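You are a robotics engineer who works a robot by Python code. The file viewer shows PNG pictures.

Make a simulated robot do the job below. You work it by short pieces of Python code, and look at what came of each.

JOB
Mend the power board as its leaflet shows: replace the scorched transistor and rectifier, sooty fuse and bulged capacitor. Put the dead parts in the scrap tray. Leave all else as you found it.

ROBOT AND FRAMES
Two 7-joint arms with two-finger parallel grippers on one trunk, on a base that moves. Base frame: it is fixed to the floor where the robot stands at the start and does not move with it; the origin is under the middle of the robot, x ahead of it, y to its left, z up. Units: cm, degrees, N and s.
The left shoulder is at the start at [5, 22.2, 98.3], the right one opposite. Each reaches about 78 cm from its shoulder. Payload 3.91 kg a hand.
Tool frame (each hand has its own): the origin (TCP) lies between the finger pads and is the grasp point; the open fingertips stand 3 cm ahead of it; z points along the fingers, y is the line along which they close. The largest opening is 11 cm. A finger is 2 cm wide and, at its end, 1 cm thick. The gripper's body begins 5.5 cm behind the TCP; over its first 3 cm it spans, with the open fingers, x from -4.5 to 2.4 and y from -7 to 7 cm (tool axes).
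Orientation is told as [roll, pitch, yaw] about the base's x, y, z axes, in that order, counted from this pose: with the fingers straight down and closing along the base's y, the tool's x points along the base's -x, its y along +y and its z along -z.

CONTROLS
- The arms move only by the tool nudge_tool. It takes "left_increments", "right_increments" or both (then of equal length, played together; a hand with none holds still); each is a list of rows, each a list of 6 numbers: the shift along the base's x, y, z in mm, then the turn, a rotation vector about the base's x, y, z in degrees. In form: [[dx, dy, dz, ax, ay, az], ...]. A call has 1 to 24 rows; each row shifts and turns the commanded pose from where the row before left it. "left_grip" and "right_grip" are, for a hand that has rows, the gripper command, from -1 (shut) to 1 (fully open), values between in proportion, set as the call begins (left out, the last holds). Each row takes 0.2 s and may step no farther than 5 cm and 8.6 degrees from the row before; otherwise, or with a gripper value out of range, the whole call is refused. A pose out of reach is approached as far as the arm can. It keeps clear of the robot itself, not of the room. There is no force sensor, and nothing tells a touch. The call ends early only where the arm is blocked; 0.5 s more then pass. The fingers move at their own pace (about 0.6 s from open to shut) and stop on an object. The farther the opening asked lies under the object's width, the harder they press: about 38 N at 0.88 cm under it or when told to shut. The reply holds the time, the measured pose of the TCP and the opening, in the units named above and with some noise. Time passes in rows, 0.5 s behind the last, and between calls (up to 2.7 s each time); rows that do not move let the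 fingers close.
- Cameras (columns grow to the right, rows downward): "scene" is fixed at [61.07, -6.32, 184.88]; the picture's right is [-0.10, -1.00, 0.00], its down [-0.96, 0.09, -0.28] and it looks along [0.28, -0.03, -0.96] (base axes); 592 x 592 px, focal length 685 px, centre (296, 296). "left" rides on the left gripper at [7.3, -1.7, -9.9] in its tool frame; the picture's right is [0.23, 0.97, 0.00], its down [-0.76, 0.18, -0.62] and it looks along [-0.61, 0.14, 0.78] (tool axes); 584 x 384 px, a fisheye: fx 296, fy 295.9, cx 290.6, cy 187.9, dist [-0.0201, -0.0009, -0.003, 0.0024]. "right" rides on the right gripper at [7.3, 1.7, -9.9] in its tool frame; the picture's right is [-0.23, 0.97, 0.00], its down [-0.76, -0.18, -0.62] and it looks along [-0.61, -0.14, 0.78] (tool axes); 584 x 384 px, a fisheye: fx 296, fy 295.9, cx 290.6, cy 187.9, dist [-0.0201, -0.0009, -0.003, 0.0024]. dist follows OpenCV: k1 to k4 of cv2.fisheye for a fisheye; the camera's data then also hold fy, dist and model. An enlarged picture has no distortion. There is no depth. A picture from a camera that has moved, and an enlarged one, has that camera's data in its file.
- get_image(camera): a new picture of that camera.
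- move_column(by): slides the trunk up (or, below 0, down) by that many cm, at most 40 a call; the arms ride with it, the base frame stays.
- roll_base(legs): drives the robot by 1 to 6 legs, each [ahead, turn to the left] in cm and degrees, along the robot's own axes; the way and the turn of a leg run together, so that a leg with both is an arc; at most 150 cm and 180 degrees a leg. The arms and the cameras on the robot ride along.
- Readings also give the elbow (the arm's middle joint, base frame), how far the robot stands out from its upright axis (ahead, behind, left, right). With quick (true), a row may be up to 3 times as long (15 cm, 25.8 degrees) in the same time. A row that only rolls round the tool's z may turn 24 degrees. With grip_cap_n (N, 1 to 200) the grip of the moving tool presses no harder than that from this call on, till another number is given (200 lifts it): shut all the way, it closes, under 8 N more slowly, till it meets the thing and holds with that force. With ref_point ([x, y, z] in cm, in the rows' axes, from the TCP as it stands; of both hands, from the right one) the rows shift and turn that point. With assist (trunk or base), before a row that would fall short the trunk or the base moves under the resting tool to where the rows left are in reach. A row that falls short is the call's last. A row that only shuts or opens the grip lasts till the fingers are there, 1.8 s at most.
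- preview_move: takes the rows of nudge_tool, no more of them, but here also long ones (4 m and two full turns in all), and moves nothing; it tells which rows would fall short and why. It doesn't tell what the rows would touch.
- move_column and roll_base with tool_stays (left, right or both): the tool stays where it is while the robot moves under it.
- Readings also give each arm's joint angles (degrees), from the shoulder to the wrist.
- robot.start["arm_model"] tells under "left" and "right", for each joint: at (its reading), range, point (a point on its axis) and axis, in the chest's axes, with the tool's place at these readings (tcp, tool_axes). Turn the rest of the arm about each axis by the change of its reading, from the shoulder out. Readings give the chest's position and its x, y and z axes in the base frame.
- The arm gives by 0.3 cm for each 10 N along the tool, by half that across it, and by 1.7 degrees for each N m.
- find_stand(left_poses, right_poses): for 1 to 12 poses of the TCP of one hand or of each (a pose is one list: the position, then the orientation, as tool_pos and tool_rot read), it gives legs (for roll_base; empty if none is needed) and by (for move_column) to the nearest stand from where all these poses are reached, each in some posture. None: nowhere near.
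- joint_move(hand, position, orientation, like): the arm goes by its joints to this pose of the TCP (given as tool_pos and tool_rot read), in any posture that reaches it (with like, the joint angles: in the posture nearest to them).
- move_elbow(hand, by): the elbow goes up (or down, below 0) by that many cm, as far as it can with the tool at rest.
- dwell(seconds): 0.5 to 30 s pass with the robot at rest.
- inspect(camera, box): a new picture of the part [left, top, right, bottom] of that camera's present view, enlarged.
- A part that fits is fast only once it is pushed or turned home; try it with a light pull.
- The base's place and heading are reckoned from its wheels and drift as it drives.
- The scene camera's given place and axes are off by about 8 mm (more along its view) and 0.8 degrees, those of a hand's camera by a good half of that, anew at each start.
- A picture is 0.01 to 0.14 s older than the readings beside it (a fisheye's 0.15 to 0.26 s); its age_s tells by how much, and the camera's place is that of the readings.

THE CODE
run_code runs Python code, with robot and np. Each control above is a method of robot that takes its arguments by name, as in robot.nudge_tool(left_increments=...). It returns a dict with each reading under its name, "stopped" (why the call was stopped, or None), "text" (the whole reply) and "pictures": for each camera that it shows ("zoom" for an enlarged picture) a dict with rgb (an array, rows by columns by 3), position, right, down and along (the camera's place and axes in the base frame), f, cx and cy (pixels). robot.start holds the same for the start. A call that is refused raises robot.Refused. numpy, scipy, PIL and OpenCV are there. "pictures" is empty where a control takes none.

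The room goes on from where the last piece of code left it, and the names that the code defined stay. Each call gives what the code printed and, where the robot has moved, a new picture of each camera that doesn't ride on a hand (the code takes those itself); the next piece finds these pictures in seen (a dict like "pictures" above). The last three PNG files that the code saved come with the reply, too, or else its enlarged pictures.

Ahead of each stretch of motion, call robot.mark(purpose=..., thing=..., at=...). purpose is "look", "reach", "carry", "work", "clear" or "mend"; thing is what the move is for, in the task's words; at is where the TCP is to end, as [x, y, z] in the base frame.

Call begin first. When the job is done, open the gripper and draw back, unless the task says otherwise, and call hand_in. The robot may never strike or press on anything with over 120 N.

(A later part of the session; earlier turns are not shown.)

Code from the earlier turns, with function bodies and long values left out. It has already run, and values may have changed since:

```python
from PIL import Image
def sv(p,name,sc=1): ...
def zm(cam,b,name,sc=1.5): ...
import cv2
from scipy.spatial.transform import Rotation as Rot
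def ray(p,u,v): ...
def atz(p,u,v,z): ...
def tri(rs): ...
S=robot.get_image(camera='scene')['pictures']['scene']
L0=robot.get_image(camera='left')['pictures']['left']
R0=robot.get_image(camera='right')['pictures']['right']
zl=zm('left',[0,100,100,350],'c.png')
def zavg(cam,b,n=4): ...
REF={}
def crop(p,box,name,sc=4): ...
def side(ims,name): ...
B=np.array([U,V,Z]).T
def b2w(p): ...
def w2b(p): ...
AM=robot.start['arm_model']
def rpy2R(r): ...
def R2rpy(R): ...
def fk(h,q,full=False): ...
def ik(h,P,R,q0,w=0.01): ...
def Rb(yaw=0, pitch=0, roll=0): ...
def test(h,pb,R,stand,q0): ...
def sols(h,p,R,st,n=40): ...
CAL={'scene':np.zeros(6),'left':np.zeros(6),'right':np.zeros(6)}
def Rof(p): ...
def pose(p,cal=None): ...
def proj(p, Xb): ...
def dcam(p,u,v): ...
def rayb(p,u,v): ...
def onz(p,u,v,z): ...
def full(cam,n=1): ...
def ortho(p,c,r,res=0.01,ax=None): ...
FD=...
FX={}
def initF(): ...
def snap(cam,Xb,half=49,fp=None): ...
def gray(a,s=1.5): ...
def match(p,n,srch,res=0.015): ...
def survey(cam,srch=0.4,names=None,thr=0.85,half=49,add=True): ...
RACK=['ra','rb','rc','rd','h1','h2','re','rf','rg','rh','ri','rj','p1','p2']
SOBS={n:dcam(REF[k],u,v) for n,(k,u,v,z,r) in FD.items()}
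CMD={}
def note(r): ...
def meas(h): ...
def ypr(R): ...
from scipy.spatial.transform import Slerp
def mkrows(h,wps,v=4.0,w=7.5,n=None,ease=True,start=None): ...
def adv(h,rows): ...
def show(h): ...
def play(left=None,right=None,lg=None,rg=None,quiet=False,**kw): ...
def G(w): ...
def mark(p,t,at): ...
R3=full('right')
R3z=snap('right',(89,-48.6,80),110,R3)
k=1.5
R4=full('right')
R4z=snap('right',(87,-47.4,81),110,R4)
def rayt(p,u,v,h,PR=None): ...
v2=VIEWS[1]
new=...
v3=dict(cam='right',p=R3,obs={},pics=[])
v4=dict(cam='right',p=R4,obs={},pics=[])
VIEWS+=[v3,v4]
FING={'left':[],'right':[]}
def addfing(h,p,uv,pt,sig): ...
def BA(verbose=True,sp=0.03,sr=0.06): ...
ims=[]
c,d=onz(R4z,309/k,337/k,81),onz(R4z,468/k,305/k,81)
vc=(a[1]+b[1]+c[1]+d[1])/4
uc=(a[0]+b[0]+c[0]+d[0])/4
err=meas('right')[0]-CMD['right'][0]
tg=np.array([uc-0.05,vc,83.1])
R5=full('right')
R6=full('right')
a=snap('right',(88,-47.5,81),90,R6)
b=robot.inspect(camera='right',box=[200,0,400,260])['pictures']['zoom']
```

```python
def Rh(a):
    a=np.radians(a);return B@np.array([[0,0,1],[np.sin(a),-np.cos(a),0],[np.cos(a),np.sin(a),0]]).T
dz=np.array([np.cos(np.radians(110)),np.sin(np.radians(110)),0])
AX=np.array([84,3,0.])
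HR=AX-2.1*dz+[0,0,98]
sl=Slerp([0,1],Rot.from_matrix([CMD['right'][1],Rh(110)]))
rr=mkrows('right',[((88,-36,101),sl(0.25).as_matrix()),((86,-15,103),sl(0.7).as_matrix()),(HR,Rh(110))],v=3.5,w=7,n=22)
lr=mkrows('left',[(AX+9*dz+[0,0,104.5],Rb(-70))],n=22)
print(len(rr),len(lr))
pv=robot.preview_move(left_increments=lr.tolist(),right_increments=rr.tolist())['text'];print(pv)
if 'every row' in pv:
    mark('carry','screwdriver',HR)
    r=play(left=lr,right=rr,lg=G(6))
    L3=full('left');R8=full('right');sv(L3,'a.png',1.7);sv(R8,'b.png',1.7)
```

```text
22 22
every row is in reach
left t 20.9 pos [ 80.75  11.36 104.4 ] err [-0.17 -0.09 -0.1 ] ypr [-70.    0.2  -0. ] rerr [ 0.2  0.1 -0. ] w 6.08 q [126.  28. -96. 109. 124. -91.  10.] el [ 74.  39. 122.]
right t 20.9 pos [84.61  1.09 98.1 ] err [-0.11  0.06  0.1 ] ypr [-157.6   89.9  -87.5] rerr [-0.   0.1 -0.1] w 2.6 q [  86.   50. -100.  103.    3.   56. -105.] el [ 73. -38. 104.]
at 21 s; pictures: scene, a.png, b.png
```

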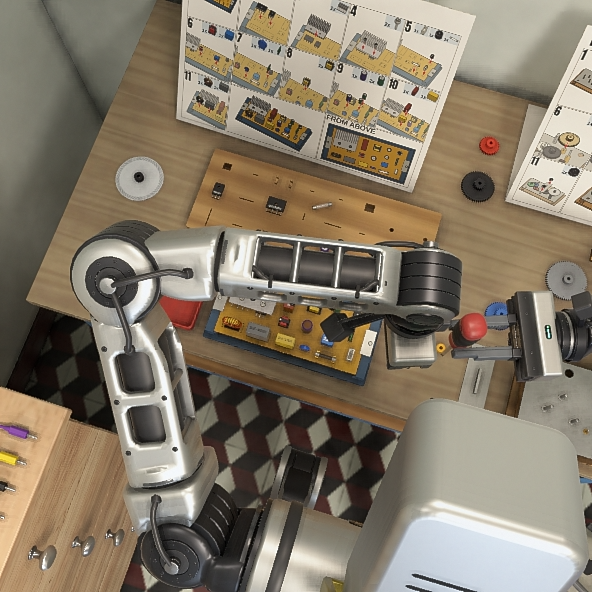

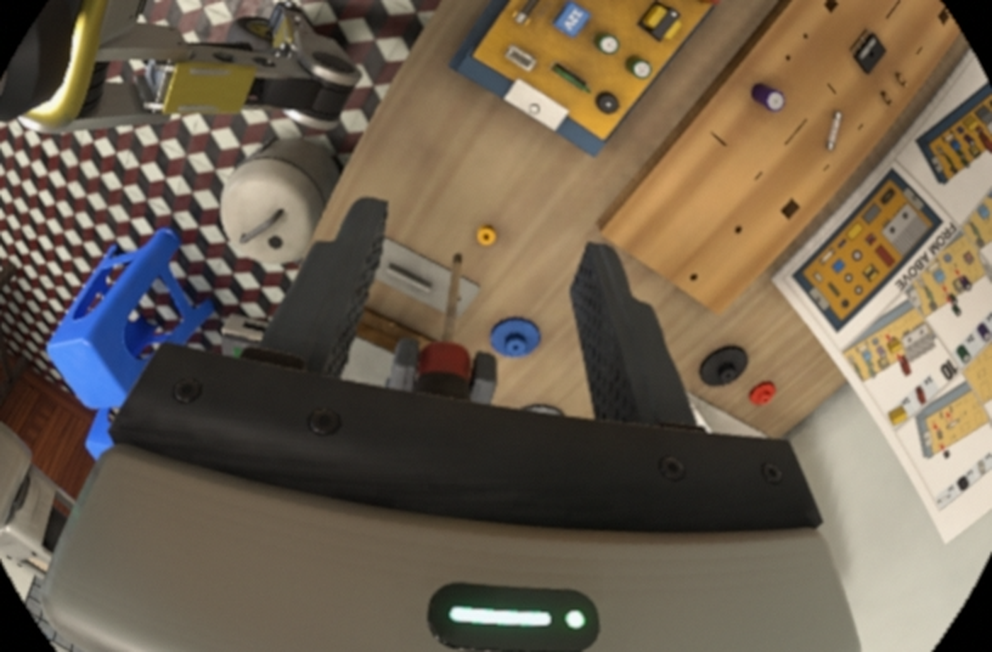

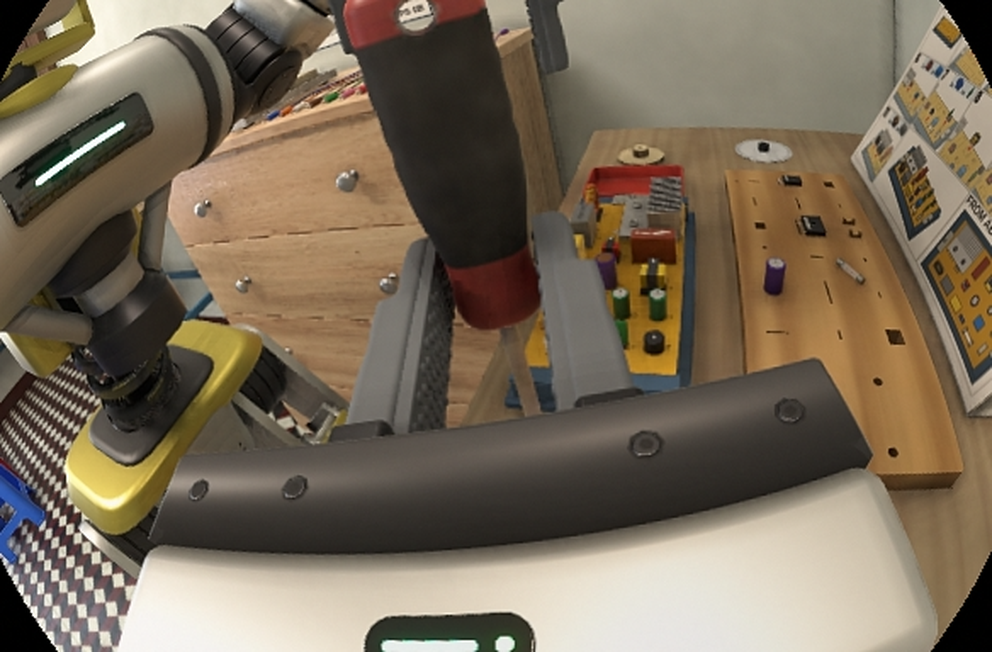

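```python
for c in ['left','right']:
    vw,rep=survey(c,srch=0.7,thr=0.88);print(c,'; '.join(rep))
BA()
fa=robot.inspect(camera='left',box=[180,100,278,198])['pictures']['zoom'];fa['cam']='left'
fb=robot.inspect(camera='left',box=[300,120,398,218])['pictures']['zoom'];fb['cam']='left'
side([Image.fromarray(fa['rgb']),Image.fromarray(fb['rgb'])],'a.png')
dl=robot.inspect(camera='left',box=[215,140,313,238])['pictures']['zoom'];dl['cam']='left'
ds=robot.inspect(camera='scene',box=[425,285,523,383])['pictures']['zoom'];ds['cam']='scene'
side([Image.fromarray(dl['rgb']),Image.fromarray(ds['rgb'])],'b.png')
```

```text
left g1 0.99 [-0.3  -0.44]; g2 0.99 [-0.3  -0.44]; bz 0.99 [-0.3  -0.46]; k12 0.99 [-0.31 -0.44]; ra 0.97 [-0.29 -0.45]; h1 0.97 [-0.27 -0.44]; h2 0.96 [-0.27 -0.44]; re 0.94 [-0.27 -0.45]; rf 0.98 [-0.28 -0.46]; rg 0.97 [-0.27 -0.45]; rh 0.93 [-0.27 -0.43]; ri 0.99 [-0.28 -0.47]; rj 0.99 [-0.29 -0.46]; nC 0.94 [-0.27 -0.45]; p1 1.00 [-0.28 -0.48]; p2 0.99 [-0.28 -0.49]
right 
scene [-0.055 -0.492  0.04  -0.258  0.458 -0.703] +- [0.25 0.25 0.2  0.14 0.14 0.13]
left [ 0.435 -0.023 -0.079  0.129 -0.044 -0.044] +- [0.07 0.11 0.1  0.14 0.12 0.12]
right [-0.068 -0.193  0.131 -0.095  0.358  0.008] +- [0.03 0.05 0.07 0.12 0.12 0.12]
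rms [0.005 0.008 0.398 0.   ] rmsN [0.004 0.004 0.007 0.002 0.009 0.017] rack [96.415 30.433 80.59 ] +- [0.084 0.088 0.149]
at 21 s; pictures: a.png, b.png
```

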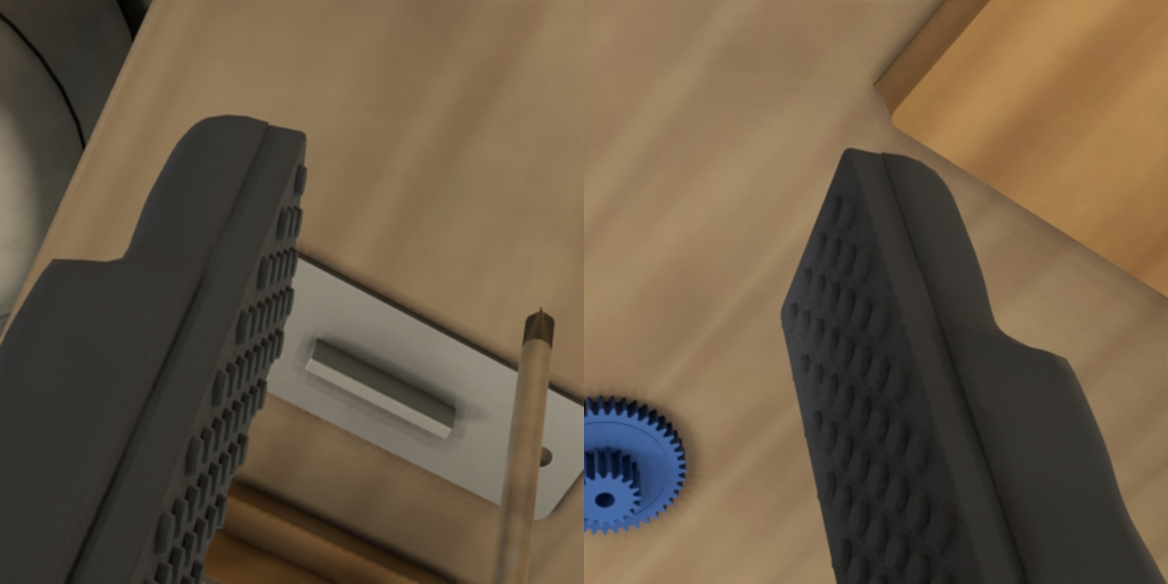

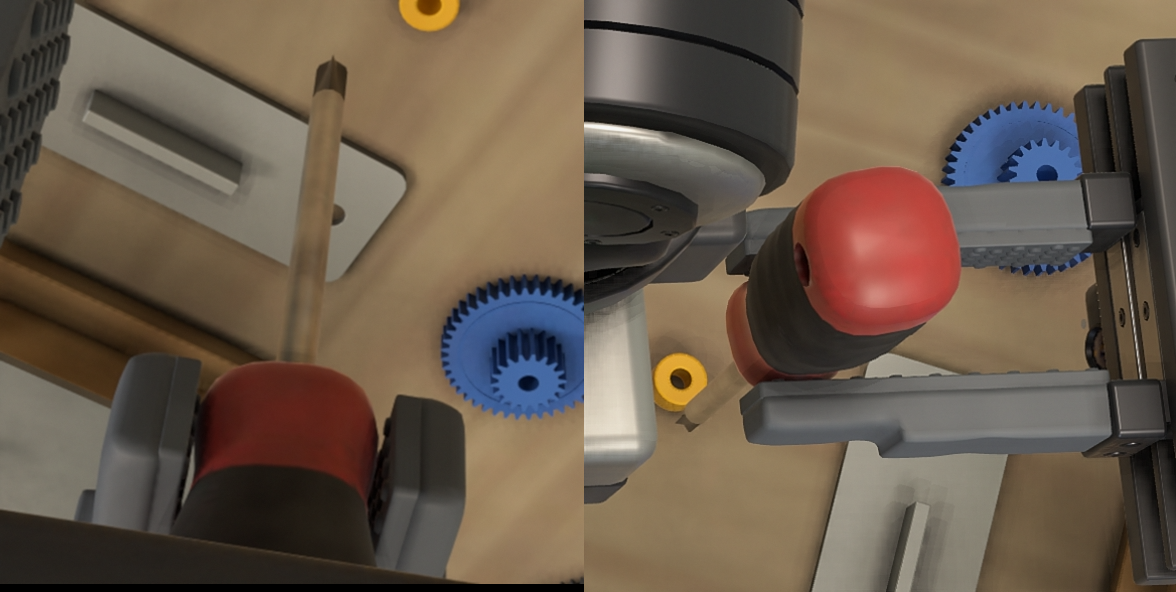

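```python
VIEWS[:]=[v for v in VIEWS if v['obs']]
addfing('left',fa,(305,133),(0.93,-3.02,3),(.06,.02,.06));addfing('left',fb,(264,149),(0.93,3.02,3),(.06,.02,.06));addfing('left',fb,(198,315),(-0.93,3.02,3),(.06,.02,.06))
def resid(v):
    o,R=pose(v['p'],CAL[v['cam']]+v.get('N',0));out={}
    for n,d in v['obs'].items():
        e=(b2w(FX[n])-o)@R;out[n]=round(float(np.linalg.norm(e-d*np.linalg.norm(e))),3)
    return out
BA();BA()
print(resid(VIEWS[2]))
print('tip',tri([rayb(dl,333,55),rayb(ds,678-584,426)]))
print('tip z=86.3',onz(dl,333,55,86.3),onz(ds,678-584,426,86.3))
print('top',onz(ds,880-584,250,105.6))
print('collar',onz(dl,292,420,97.2),onz(dl,298,362,96))
P,R=meas('right');print('model top',P+B.T@R@[7.7,0,2.1],'model tip',P+B.T@R@[-11.7,0,2.1])
```

```text
scene [ 0.231 -0.659  0.302 -0.465  0.379 -0.672] +- [0.21 0.21 0.17 0.12 0.13 0.11]
left [ 0.246  0.045 -0.162  0.321 -0.003  0.007] +- [0.03 0.05 0.06 0.11 0.11 0.1 ]
right [-0.09  -0.188  0.064 -0.016  0.413  0.005] +- [0.03 0.05 0.06 0.11 0.11 0.1 ]
rms [0.005 0.006 0.169] rmsN [0.059 0.025 0.057 0.08  0.049 0.021] rack [96.079 30.171 80.935] +- [0.072 0.069 0.105]
scene [ 0.396 -0.619  0.411 -0.491  0.312 -0.756] +- [0.19 0.17 0.17 0.1  0.12 0.11]
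left [ 0.234  0.021 -0.235  0.327  0.07  -0.044] +- [0.03 0.04 0.05 0.08 0.1  0.1 ]
right [-0.106 -0.184  0.052 -0.012  0.487 -0.057] +- [0.03 0.04 0.06 0.1  0.11 0.1 ]
rms [0.005 0.006 0.011] rmsN [0.072 0.03  0.06  0.091 0.055 0.009] rack [95.933 30.098 81.084] +- [0.068 0.068 0.099]
{'g1': 0.015, 'g2': 0.01, 'bz': 0.014, 'k12': 0.012, 'ra': 0.005, 'h1': 0.014, 'h2': 0.014, 're': 0.013, 'rf': 0.006, 'rg': 0.008, 'rh': 0.017, 'ri': 0.009, 'rj': 0.009, 'nC': 0.009, 'p1': 0.009, 'p2': 0.011}
tip (array([84.126,  2.696, 85.884]), [0.06948719595734676, 0.0694871959573273])
tip z=86.3 [83.95   2.926 86.3  ] [84.094  2.757 86.3  ]
top [ 83.899   2.832 105.6  ]
collar [83.683  3.455 97.2  ] [83.668  3.474 96.   ]
model top [ 83.909   3.066 105.8  ] model tip [83.878  3.054 86.4  ]
at 21 s; pictures: none, as the robot has not moved
```

```python
mark('reach','screwdriver',(83.9,2.95,104))
r=play(left=mkrows('left',[((83.98,2.95,104.0),Rb(-70))],v=2.5))
L4=full('left');R9=full('right');sv(L4,'a.png',1.7);sv(R9,'b.png',1.7)
```

```text
left t 22.3 pos [ 83.84   3.   103.96] err [-0.14  0.05 -0.04] ypr [-70.1   0.    0. ] rerr [-0.   0.  -0.1] w 6.08 q [123.  11. -96.  92. 122. -90.   9.] el [ 77.  31. 122.]
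at 22 s; pictures: scene, a.png, b.png
```

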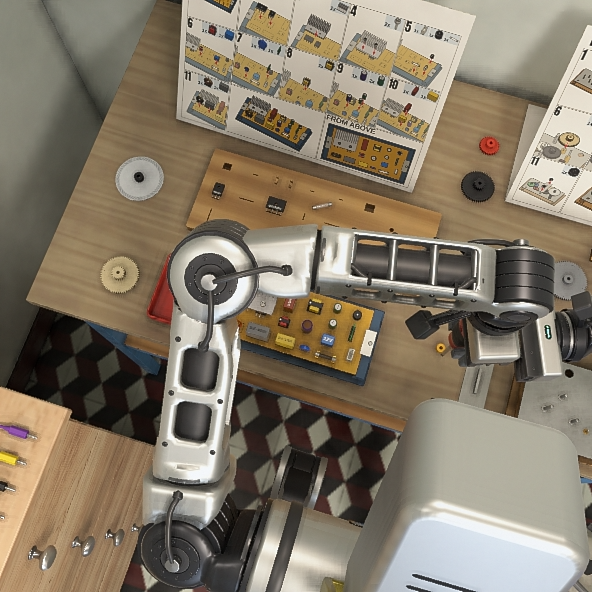

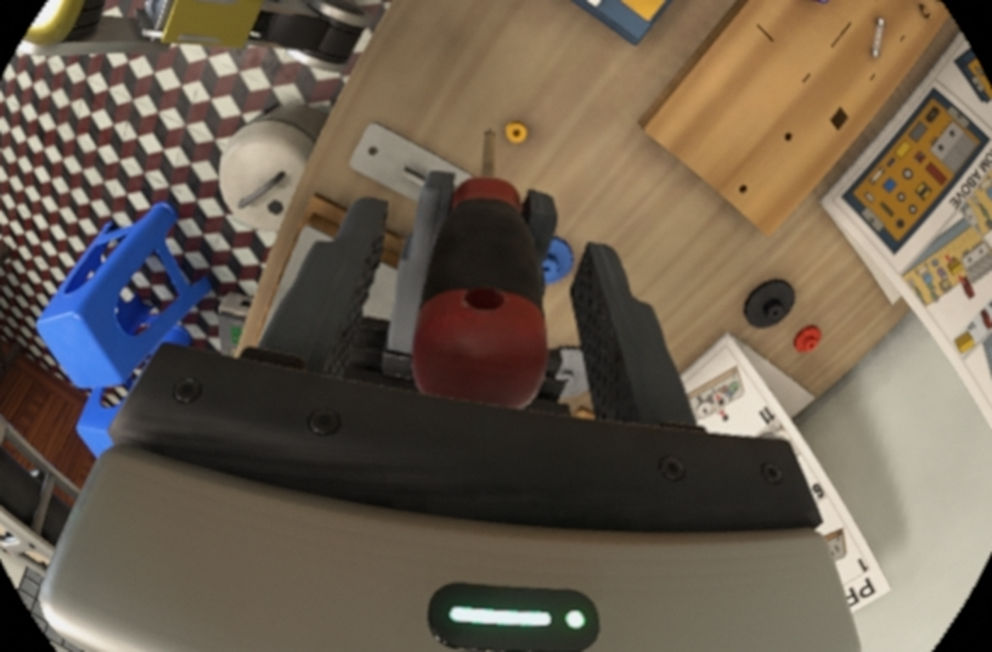

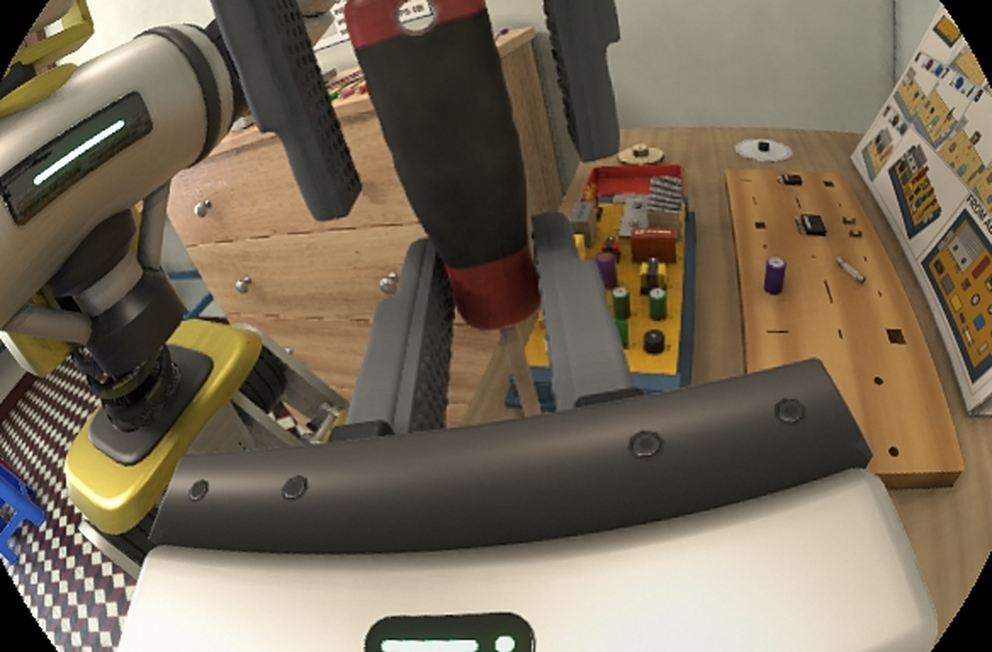

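```python
vw,rep=survey('left',srch=0.6,thr=0.88);print('; '.join(rep))
d2=robot.inspect(camera='left',box=[240,50,338,148])['pictures']['zoom'];d2['cam']='left'
d3=robot.inspect(camera='left',box=[210,95,360,245])['pictures']['zoom'];d3['cam']='left'
P,R=meas('left')
def tool2b(h,x,PR=None):
    P,R=PR or meas(h);return P+np.array(x,float)@(B.T@R).T
def draw(p,pts,col=(0,255,0),rad=3,line=False):
    im=np.ascontiguousarray(p['rgb'] if isinstance(p,dict) else p).copy();uv=proj(p,np.array(pts))-.5
    if line: cv2.polylines(im,[(uv*16).astype(np.int32)],False,col,1,cv2.LINE_AA,4)
    else:
        for u,v in uv: cv2.circle(im,(int(u*16),int(v*16)),rad*16,col,1,cv2.LINE_AA,4)
    q=dict(p);q['rgb']=im;return q
def I(p): return Image.fromarray(p['rgb'] if isinstance(p,dict) else p)
ax=tool2b('left',[[0,0,z] for z in (17.7,16,14,12,10,8)])
sq=tool2b('left',[[1.6*a,1.6*b,-1] for a,b in [(1,1),(1,-1),(-1,-1),(-1,1),(1,1)]])
side([I(draw(d2,ax)),I(draw(d3,sq,line=True))],'a.png')
```

```text
re 0.97 [ 0.21 -0.2 ]; rf 0.95 [ 0.22 -0.22]; rh 0.96 [ 0.18 -0.22]; ri 0.96 [ 0.19 -0.25]; rj 0.98 [ 0.16 -0.24]; p1 0.97 [ 0.22 -0.27]; p2 0.99 [ 0.19 -0.31]
at 22 s; pictures: a.png
```

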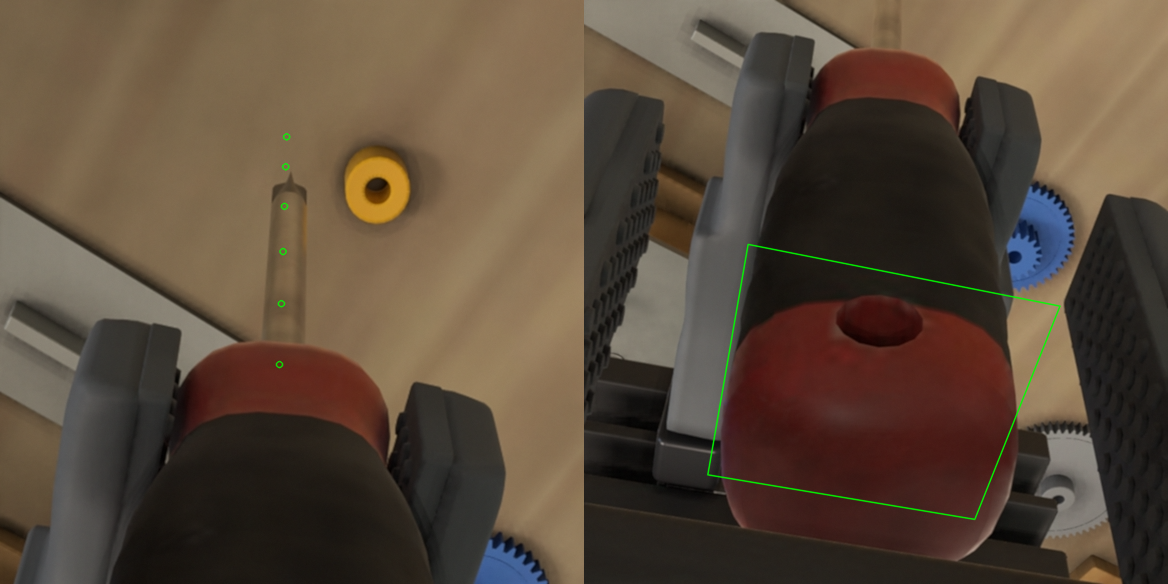

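```python
FG=np.array([0.93,0.04,3.0])
for h in FING: FING[h]=[(R,t,d,np.array([np.sign(pt[0]),pt[1],1.]),sg) for R,t,d,pt,sg in FING[h]]
def addfing(h,p,uv,sx,y,PR=None):
    P,R=PR or meas(h);M=R.T
    FING[h].append((M@Rof(p),M@(np.array(p['position'])-b2w(P)),dcam(p,*uv),np.array([sx,y,1.]),None))
def BA(verbose=True,sp=0.03,sr=0.06,its=10,fing=True):
    global FG
    names=list(FX);cams=['scene','left','right'];nf=len(names);nv=len(VIEWS);ix={n:i for i,n in enumerate(names)}
    x0=np.r_[np.concatenate([CAL[c] for c in cams]),np.concatenate([FX[n] for n in names]),np.concatenate([v.get('N',np.zeros(6)) for v in VIEWS]),FG]
    pre=[(cams.index(v['cam']),np.array(v['p']['position']),Rof(v['p']),np.array([ix[n] for n in v['obs']],int),np.array(list(v['obs'].values())).reshape(-1,3),v.get('w',1)) for v in VIEWS]
    sn=[n for n in names if n in SOBS];si=np.array([ix[n] for n in sn]);sd=np.array([SOBS[n] for n in sn]);RS=Rof(S);z0=np.array([FD[n][3] for n in names]);ri=[ix[n] for n in RACK]
    Wt=[np.ones((len(p[3]),1)) for p in pre];wv=np.array([p[5] for p in pre])[:,None]
    def one(o,R,c,F,d):
        o=o+R@c[:3];R=R@cv2.Rodrigues(np.radians(c[3:]))[0];e=(F@B.T-o)@R;L=np.linalg.norm(e,axis=1,keepdims=True)
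        return (e-d*L),L
    def f(x,rep=False,upd=False):
        C=x[:18].reshape(3,6);F=x[18:18+3*nf].reshape(-1,3);N=x[18+3*nf:-3].reshape(-1,6);g=x[-3:];out=[];rr=[]
        e,L=one(S['position'],RS,C[0],F[si],sd);out.append((e/0.006).ravel())
        for k,(ci,o,R,idx,d,w) in enumerate(pre):
            e,L=one(o,R,C[ci]+N[k],F[idx],d);r=(e/(0.004+L*0.0002))
            if upd: Wt[k]=1/np.sqrt(1+(r**2).sum(1,keepdims=True)/6)
            out.append((r*Wt[k]).ravel());rr.append(np.sqrt((e**2).sum(1).mean()))
        for h in FING if fing else []:
            c=C[cams.index(h)];Rc=cv2.Rodrigues(np.radians(c[3:]))[0]
            for R,t,d,pt,sg in FING[h]:
                o=t+R@c[:3];dd=R@Rc@d;q=np.array([pt[0]*g[0],pt[1]+np.sign(pt[1])*g[1],g[2]])
                out.append(np.cross(q-o,dd)/0.02)
        out+= [(g-[.95,.04,3])/[.1,.06,.06],C[0]/[1.5,1.5,1.5,1.2,1.2,1.2],(C[1:]/.3).ravel(),(N/[sp,sp,sp,sr,sr,sr]/wv).ravel(),(F[:,2]-z0)/2,(F[ri,2]-F[ri,2].mean())/0.015]
        return rr if rep else np.concatenate(out)
    x=x0.copy()
    for it in range(its):
        r0=f(x,upd=it>1);J=np.array([(f(x+1e-5*np.eye(1,len(x),i)[0])-r0)/1e-5 for i in range(len(x))]).T
        H=J.T@J;dx=-np.linalg.solve(H,J.T@r0);x=x+dx
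        if np.abs(dx).max()<2e-3 and it>2: break
    for i,c in enumerate(cams): CAL[c]=x[6*i:6*i+6].copy()
    for n in names: FX[n]=x[18+3*ix[n]:21+3*ix[n]].copy()
    N=x[18+3*nf:-3].reshape(-1,6);FG=x[-3:].copy()
    for v,n in zip(VIEWS,N): v['N']=n
    if verbose:
        sg=np.sqrt(np.diag(np.linalg.inv(H)))
        for i,c in enumerate(cams): print(c,CAL[c],'+-',sg[6*i:6*i+6].round(2))
        print('FG',FG,'rms',np.array(f(x,True)).round(3),'rmsN',np.sqrt((N**2).mean(0)),'rack',FX['h1'],'+-',sg[18+3*ix['h1']:21+3*ix['h1']])
BA(fing=False)
BA()
for v in VIEWS: print(v['cam'],v['N'])
def tipt():
    X,e=tri([rayb(dl,333,55),rayb(ds,678-584,426),rayb(d2,291,172)]);P,R=meas('left');print('tip',X,e,'in tool',R.T@B@(X-P))
    X=onz(ds,880-584,250,105.6);print('top in tool',R.T@B@(X-P))
tipt()
```

```text
scene [-0.137 -0.411 -0.094 -0.409  0.498 -0.83 ] +- [0.18 0.16 0.39 0.09 0.11 0.17]
left [ 0.412 -0.265 -0.233  0.254  0.026 -0.167] +- [0.05 0.13 0.15 0.07 0.13 0.14]
right [-0.247 -0.333 -0.022 -0.039  0.405 -0.124] +- [0.13 0.15 0.17 0.1  0.13 0.15]
FG [0.95 0.04 3.  ] rms [0.005 0.006 0.008 0.012] rmsN [0.012 0.038 0.027 0.085 0.038 0.04 ] rack [96.047 30.334 80.576] +- [0.096 0.091 0.24 ]
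scene [-0.056 -0.67  -0.081 -0.476  0.555 -0.47 ] +- [0.16 0.15 0.19 0.09 0.1  0.09]
left [ 0.281  0.15  -0.704  0.332 -0.181  0.122] +- [0.03 0.04 0.08 0.07 0.09 0.08]
right [-0.053 -0.123 -0.538 -0.052  0.245  0.169] +- [0.03 0.05 0.1  0.1  0.1  0.09]
FG [0.986 0.132 3.066] rms [0.004 0.006 0.008 0.012] rmsN [0.037 0.044 0.044 0.113 0.04  0.052] rack [95.922 30.034 81.521] +- [0.061 0.062 0.109]
left [ 0.013 -0.009 -0.069  0.061  0.018  0.053]
right [-0.028 -0.006 -0.003  0.001 -0.018 -0.005]
left [ 0.068  0.049  0.053 -0.158  0.075  0.044]
left [-0.    -0.072 -0.003  0.148 -0.014 -0.077]
tip [84.128  2.536 85.798] [0.11834103979321046, 0.07444664587260148, 0.10995695814357713] in tool [-0.532  0.11  18.162]
top in tool [-0.2   -0.068 -1.64 ]
at 22 s; pictures: none, as the robot has not moved
```

```python
def grid(p,box,sc=12,gam=0.6):
    a=(255*(p['rgb']/255.)**gam).astype(np.uint8)
    return Image.fromarray(a).crop(box).resize(((box[2]-box[0])*sc,(box[3]-box[1])*sc),Image.BICUBIC)
side([grid(L1,(160,100,200,160),10),grid(L1,(365,140,405,200),10),grid(R1,(170,145,210,205),10),grid(R1,(380,100,420,160),10)],'a.png')
for c in ['left']:
    z1=zl; print(z1['f'])
```

```text
220.3
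at 22 s; pictures: a.png
```

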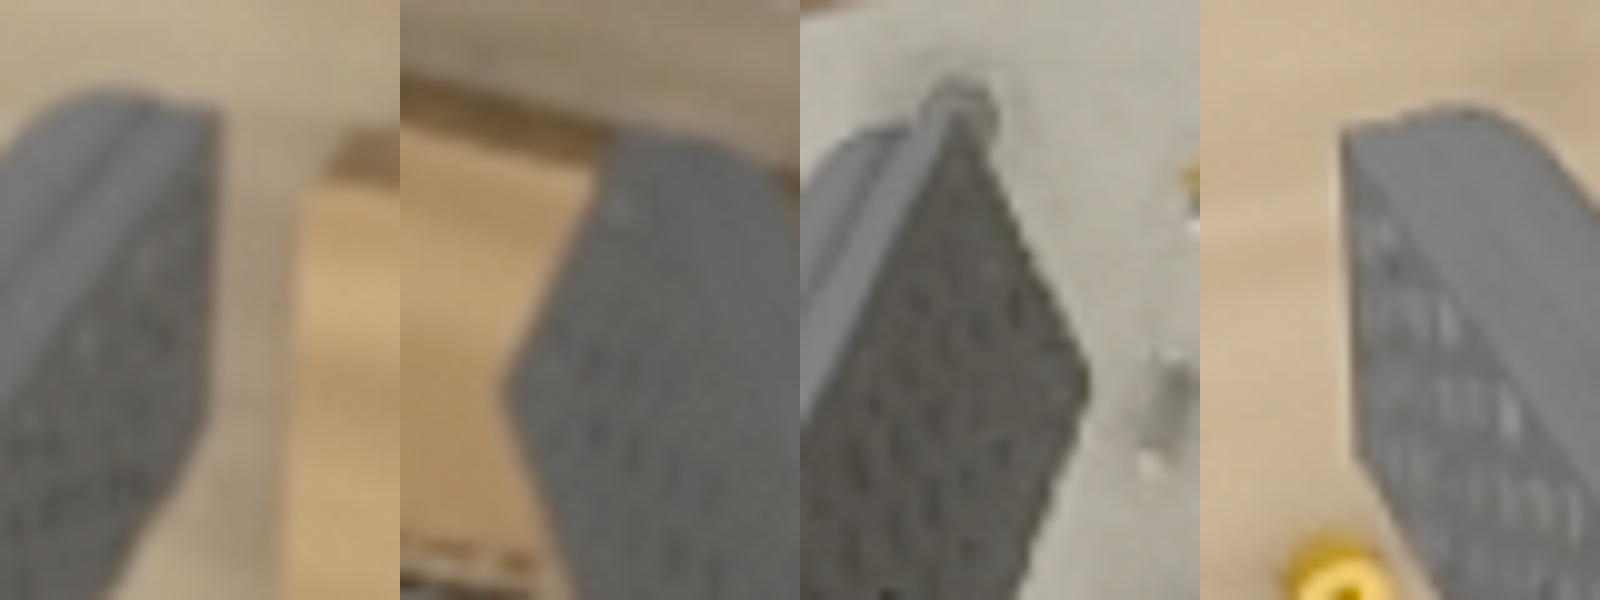

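```python
def addf(h,p,uv,sx,y):
    R,t=FING[h][0][:2];FING[h].append((R,t,dcam(p,*uv),np.array([sx,y,1.]),None))
FING['left']=[(R,t,d,np.array([pt[0],np.sign(pt[1])*3.04,1]),s) for R,t,d,pt,s in FING['left']]
for uv,sx,sy in [((182.2,111),1,-1),((181,141.5),-1,-1),((386.7,152.5),1,1),((375,179),-1,1)]: addf('left',L1,uv,sx,sy*5.515)
for uv,sx,sy in [((199.3,183.5),-1,-1),((394.2,113),1,1),((395.3,145.5),-1,1)]: addf('right',R1,uv,sx,sy*5.51)
for uv,sx,sy in [((193/k,588/k),1,-1),((588/k,503/k),1,1)]: addf('right',R3z,uv,sx,sy*3.01)
BA(sp=0.05,sr=0.1)
for v in VIEWS: print(v['cam'],v['N'])
tipt()
for h in FING: print(FING[h][0][1],FING[h][0][0].T)
```

```text
scene [ 0.114 -0.68   0.021 -0.49   0.474 -0.594] +- [0.19 0.17 0.23 0.1  0.12 0.08]
left [ 0.261  0.162 -0.592  0.323 -0.074  0.005] +- [0.03 0.04 0.07 0.09 0.09 0.07]
right [-0.079 -0.127 -0.364 -0.002  0.386  0.144] +- [0.03 0.05 0.07 0.12 0.11 0.08]
FG [0.959 0.097 3.056] rms [0.003 0.006 0.008 0.01 ] rmsN [0.052 0.056 0.059 0.124 0.039 0.059] rack [95.915 30.034 81.459] +- [0.075 0.08  0.123]
left [-0.007 -0.027 -0.103  0.103  0.008  0.074]
right [-0.048  0.008 -0.009 -0.047 -0.033 -0.061]
left [ 0.087  0.034  0.054 -0.13   0.071  0.052]
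left [ 0.03  -0.102  0.011  0.178 -0.001 -0.046]
tip [84.176  2.514 85.803] [0.11042080357314463, 0.08812994731831213, 0.11925711297317942] in tool [-0.569  0.148 18.157]
top in tool [-0.234 -0.026 -1.64 ]
[ 7.391 -1.607 -9.954] [[ 0.226  0.974  0.002]
 [-0.763  0.178 -0.621]
 [-0.606  0.139  0.783]]
[ 7.388  1.739 -9.91 ] [[-0.228  0.974  0.001]
 [-0.762 -0.178 -0.623]
 [-0.606 -0.142  0.782]]
at 22 s; pictures: none, as the robot has not moved
```

```python
st=robot.start
MNT={}
for h,p in (('left',L0),('right',R0)):
    Rt=rpy2R(st[h+'_tool_rot']);print(h,Rt.T@(p['position']-np.array(st[h+'_tool_pos'])),'\n',(Rt.T@Rof(p)).T.round(4).tolist())
    Pf,Rf=fk(h,AM[h]['at']);print(Rf.T@(p['position']-Pf-np.array(st['chest position'])),(Rf.T@Rof(p)).T.round(4).tolist())
def nom(s):
    al=np.array([-0.6065,0.1415*s,0.7824]);rt=np.array([0.2272*s,0.9738,0]);al/=np.linalg.norm(al);rt-=al*(rt@al);rt/=np.linalg.norm(rt)
    return np.array([rt,np.cross(al,rt),al]).T,np.array([7.3,-1.7*s,-9.88])
MNT={'left':nom(1),'right':nom(-1)}
def toolof(p):
    Rm,tm=MNT[p['cam']];R=Rof(p)@Rm.T;return w2b(np.array(p['position'])-R@tm),R
for n in ['L2','L3','L4','R2','R3','R4','R5','R6','R7','R8','R9']:
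    P,R=toolof(globals()[n]);print(n,P,ypr(R).round(2))
p=full('left');P,R=toolof(p);print(P,ypr(R),CMD['left'][0]);p=full('right');print(toolof(p)[0],CMD['right'][0])
for v in VIEWS: print(v['cam'],toolof(v['p'])[0],[toolof(q)[0] for q in v['pics'][:1]])
```

```text
left [ 7.283 -1.735 -9.867] 
 [[0.227, 0.9739, -0.0012], [-0.7613, 0.1767, -0.6238], [-0.6073, 0.1425, 0.7816]]
[ 7.257 -1.868 -9.893] [[0.2278, 0.9737, -0.0001], [-0.7615, 0.1781, -0.6232], [-0.6068, 0.1421, 0.782]]
right [ 7.456  1.791 -9.777] 
 [[-0.2269, 0.9739, 0.0005], [-0.7612, -0.177, -0.6239], [-0.6075, -0.1419, 0.7815]]
[ 7.403  1.68  -9.895] [[-0.2284, 0.9736, 0.0005], [-0.7616, -0.1783, -0.6231], [-0.6065, -0.1427, 0.7822]]
L2 [ 91.796  17.71  111.099] [ 0.68 -0.08 -0.06]
L3 [ 80.774  11.481 104.462] [-70.07   0.27  -0.12]
L4 [ 83.9     2.956 103.938] [-70.07  -0.01  -0.12]
R2 [ 78.208  -8.939 110.734] [ 0.48 -0.03  0.01]
R3 [ 91.956 -48.71   92.111] [-179.87   -0.52   -0.15]
R4 [ 89.645 -47.322  85.849] [-179.85    4.09   -0.14]
R5 [ 90.441 -47.719  83.192] [-179.8     4.15   -0.16]
R6 [ 90.251 -47.86   83.28 ] [-179.84    4.43   -0.16]
R7 [ 89.536 -46.795  91.035] [-179.79    4.41   -0.24]
R8 [84.646  0.978 98.031] [-153.12   89.91  -83.05]
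R9 [84.639  1.007 98.002] [-154.05   89.87  -83.99]
[ 83.9     2.956 103.938] [-70.075  -0.012  -0.117] [ 83.98   2.95 104.  ]
[84.639  1.007 98.002] [84.718  1.027 98.   ]
left [ 91.796  17.71  111.099] [array([ 91.796,  17.71 , 111.099])]
right [ 78.208  -8.939 110.734] [array([ 78.208,  -8.939, 110.734])]
left [ 80.774  11.481 104.462] [array([ 80.774,  11.481, 104.462])]
left [ 83.9     2.956 103.938] [array([ 83.9  ,   2.956, 103.938])]
at 22 s; pictures: none, as the robot has not moved
```

```python
mark('reach','screwdriver',(84.05,2.75,104))
r=play(left=mkrows('left',[(CMD['left'][0]-0.22*dz,Rb(-70,-0.8))]))
r=play(left=np.zeros((1,6)),lg=-1)
HL=(CMD['left'][0].copy(),CMD['left'][1].copy())
mark('clear','screwdriver',CMD['right'][0])
r=play(right=np.zeros((1,6)),rg=G(5.0));show('left')
d4=robot.inspect(camera='left',box=[240,50,338,148])['pictures']['zoom'];d4['cam']='left'
PR=toolof(d4);ax=tool2b('left',[[0,0,z] for z in (18.1,16,14,12,10,8)],PR)
R10=full('right')
side([I(draw(d4,ax)),I(R10).resize((888,584))],'a.png')
```

```text
left t 22.9 pos [ 84.05   2.64 104.06] err [-0.01 -0.1   0.06] ypr [-70.1  -0.9  -0.2] rerr [-0.2  0.2 -0.1] w 6.08 q [123.  11. -96.  92. 122. -89.   9.] el [ 77.  31. 122.]
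left t 23.9 pos [ 84.06   2.66 104.05] err [ 0.01 -0.09  0.05] ypr [-70.1  -0.9  -0.2] rerr [-0.2  0.2 -0.1] w 3.26 q [123.  11. -96.  92. 122. -89.   9.] el [ 77.  31. 122.]
right t 24.5 pos [84.61  1.11 98.09] err [-0.11  0.08  0.09] ypr [-155.9   89.9  -85.8] rerr [-0.   0.1 -0.1] w 5.02 q [  86.   50. -100.  103.    3.   56. -105.] el [ 73. -38. 104.]
left t 24.5 pos [ 84.06   2.66 104.01] err [ 0.01 -0.09  0.01] ypr [-70.1  -0.9  -0.2] rerr [-0.2  0.2 -0.1] w 3.26 q [123.  11. -96.  92. 122. -89.   9.] el [ 77.  31. 122.]
at 25 s; pictures: scene, a.png
```

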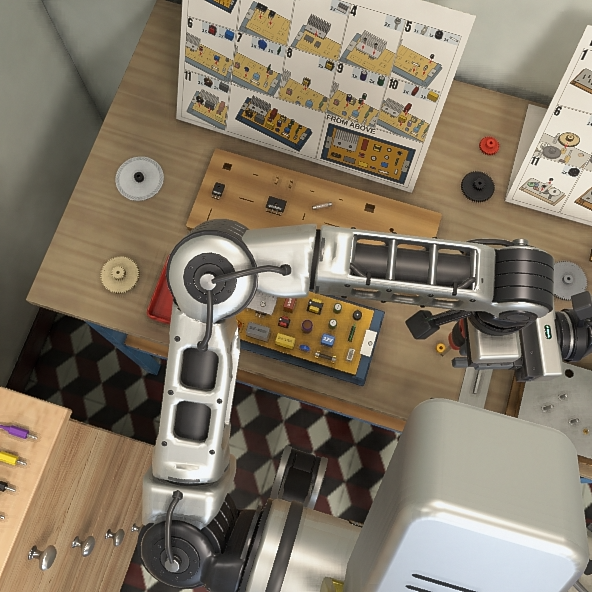

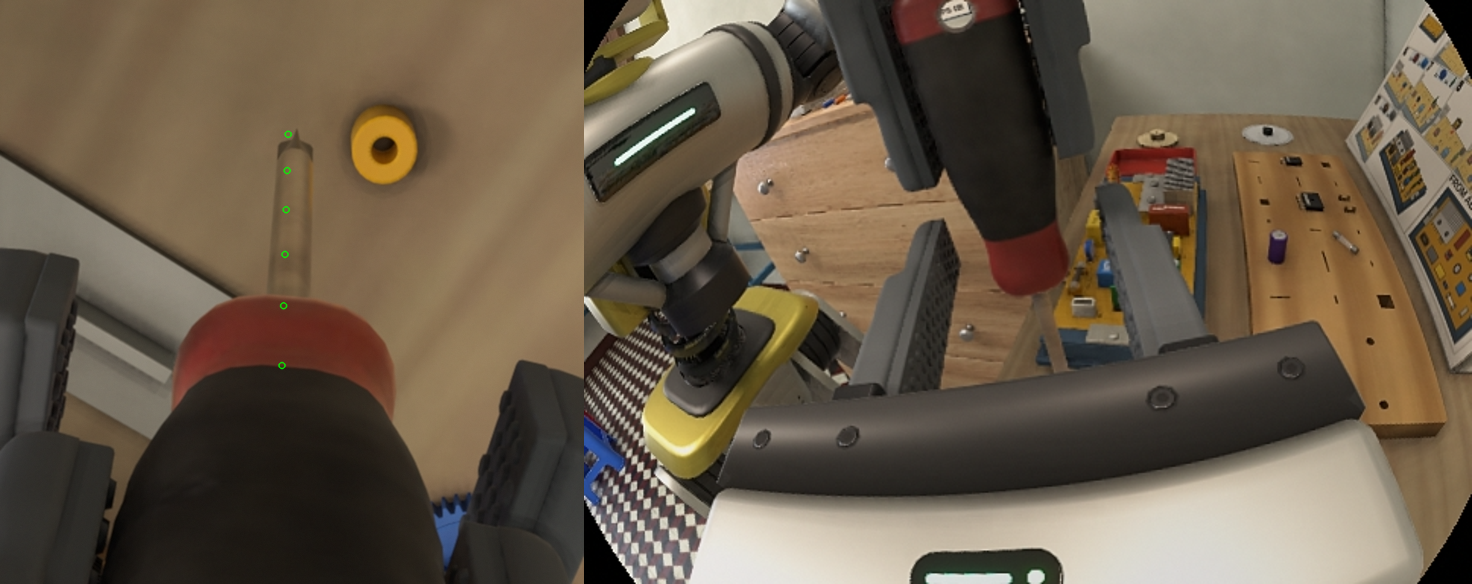

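```python
mark('carry','screwdriver',(84.5,30.3,106))
lr=mkrows('left',[((82.5,7.5,105.5),Rb(-75)),((83.5,21,107.5),Rb(-125))],v=3.5,w=7.5)
r=play(left=lr,right=np.zeros((1,6)),rg=1)
vw,rep=survey('left',srch=0.7,thr=0.88);print('; '.join(rep))
L5=vw['p'];R11=full('right');sv(L5,'a.png',1.7);sv(R11,'b.png',1.7)
```

```text
left t 27.0 pos [ 83.15  21.23 107.46] err [-0.35  0.23 -0.04] ypr [-125.    -0.1   -0.3] rerr [ 0.1  0.3 -0. ] w 3.26 q [ 119.   43.  -86.  108.  119. -106.  -56.] el [ 72.  46. 118.]
right t 27.0 pos [84.63  1.1  98.09] err [-0.09  0.08  0.09] ypr [-158.2   89.9  -88. ] rerr [-0.   0.1 -0.2] w 11.03 q [  86.   50. -100.  103.    3.   56. -105.] el [ 73. -38. 104.]
ctd 0.99 [-0.19  0.1 ]; trd 0.99 [-0.17  0.07]; g1 0.98 [-0.17  0.05]; g2 0.98 [-0.18  0.06]; bz 0.99 [-0.19  0.03]; ri 1.00 [-0.14  0.02]; rj 0.99 [-0.15  0.02]; p1 0.99 [-0.14 -0.  ]; p2 0.99 [-0.14 -0.04]
at 27 s; pictures: scene, a.png, b.png
```

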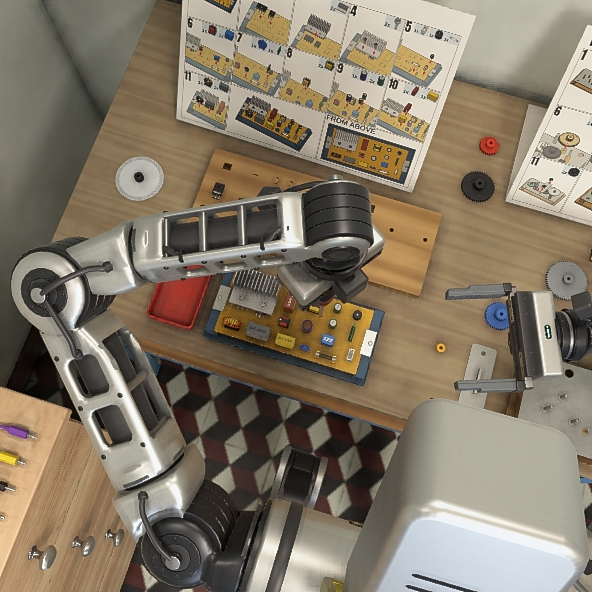

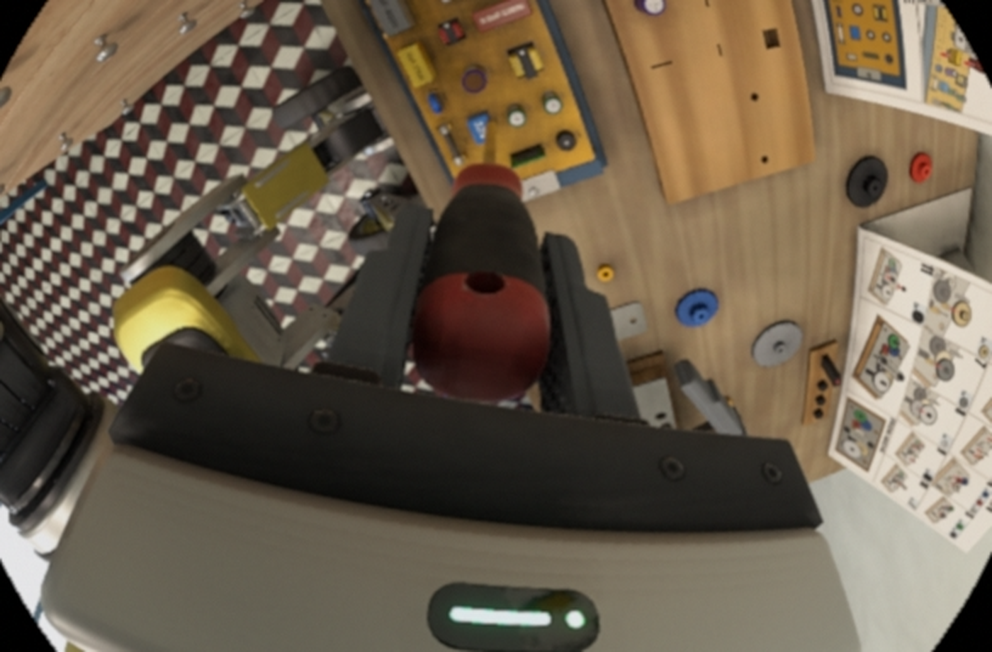

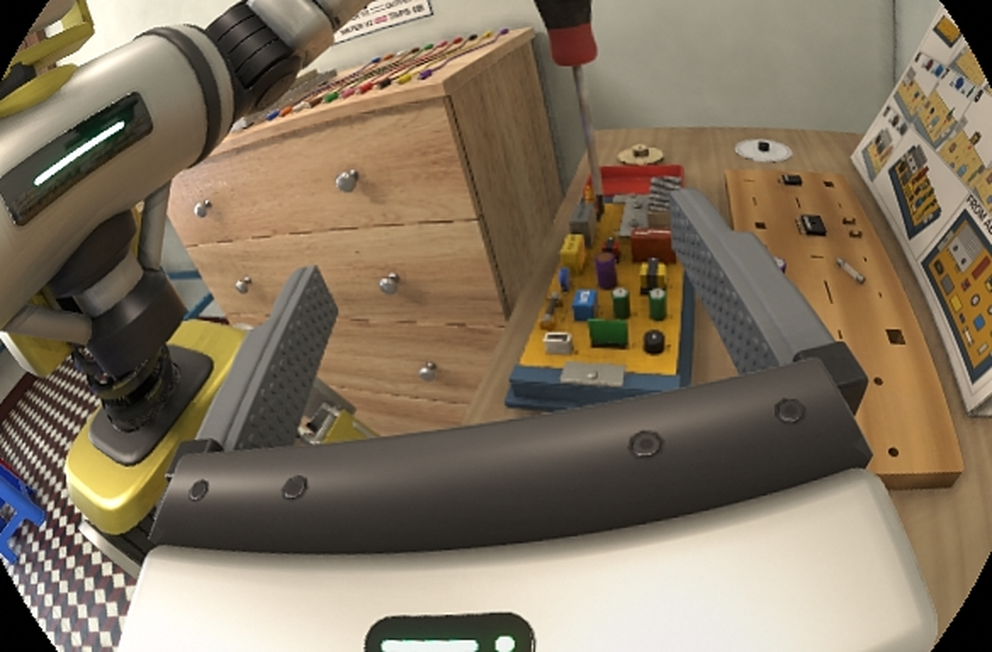

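```python
BA(sp=0.07,sr=0.07,verbose=False)
VIEWS.pop()
vw,rep=survey('left',srch=0.9,thr=0.88);print('; '.join(rep))
vr,rep=survey('right',srch=1.5,thr=0.8,add=False);print('; '.join(rep))
rz=robot.inspect(camera='right',box=[310,90,408,188])['pictures']['zoom'];rz['cam']='right'
d5=robot.inspect(camera='left',box=[240,20,338,118])['pictures']['zoom'];d5['cam']='left'
side([I(draw(rz,[FX[n] for n in FX])).resize((876,876)),I(d5).resize((876,876))],'a.png')
for n in ['s1','s2','t5','t2','t03','ctd','trd','g1','g2','bz','k12','f15']: print(n,FX[n])
```

```text
ctd 0.99 [-0.14  0.05]; trd 0.99 [-0.13  0.03]; g1 0.98 [-0.13  0.01]; g2 0.98 [-0.14  0.02]; bz 0.99 [-0.14 -0.  ]; ri 0.99 [-0.09 -0.02]; rj 0.99 [-0.11 -0.01]; p1 0.99 [-0.09 -0.03]; p2 0.99 [-0.09 -0.06]
t03 0.98 [-0.14  0.47]; ctd 0.96 [-0.15  0.44]; trd 1.00 [-0.14  0.44]; g1 0.93 [-0.14  0.44]; g2 0.95 [-0.16  0.42]; bz 0.99 [-0.13  0.39]; k12 0.99 [-0.17  0.41]; nTt 0.90 [-0.02  0.64]; nRt 0.96 [-0.02  0.55]; ra 0.99 [0.02 0.61]; rb 0.99 [-0.02  0.59]; rc 0.96 [-0.06  0.61]; rd 0.99 [-0.06  0.58]; re 0.99 [0.02 0.54]; rf 0.99 [0.02 0.49]; rg 0.98 [-0.02  0.52]; rh 0.99 [-0.02  0.47]; ri 0.96 [-0.02  0.46]; p1 0.99 [-0.01  0.41]
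s1 [84.318 33.843 82.8  ]
s2 [84.34 30.41 82.8 ]
t5 [80.114 29.785 83.3  ]
t2 [79.978 25.388 83.   ]
t03 [86.184 26.471 84.857]
ctd [82.561 26.981 83.94 ]
trd [86.409 23.402 84.239]
g1 [87.081 19.207 84.334]
g2 [84.439 19.194 84.339]
bz [87.062 15.978 83.34 ]
k12 [81.806 19.171 83.862]
f15 [80.459 18.772 81.3  ]
at 27 s; pictures: a.png
```

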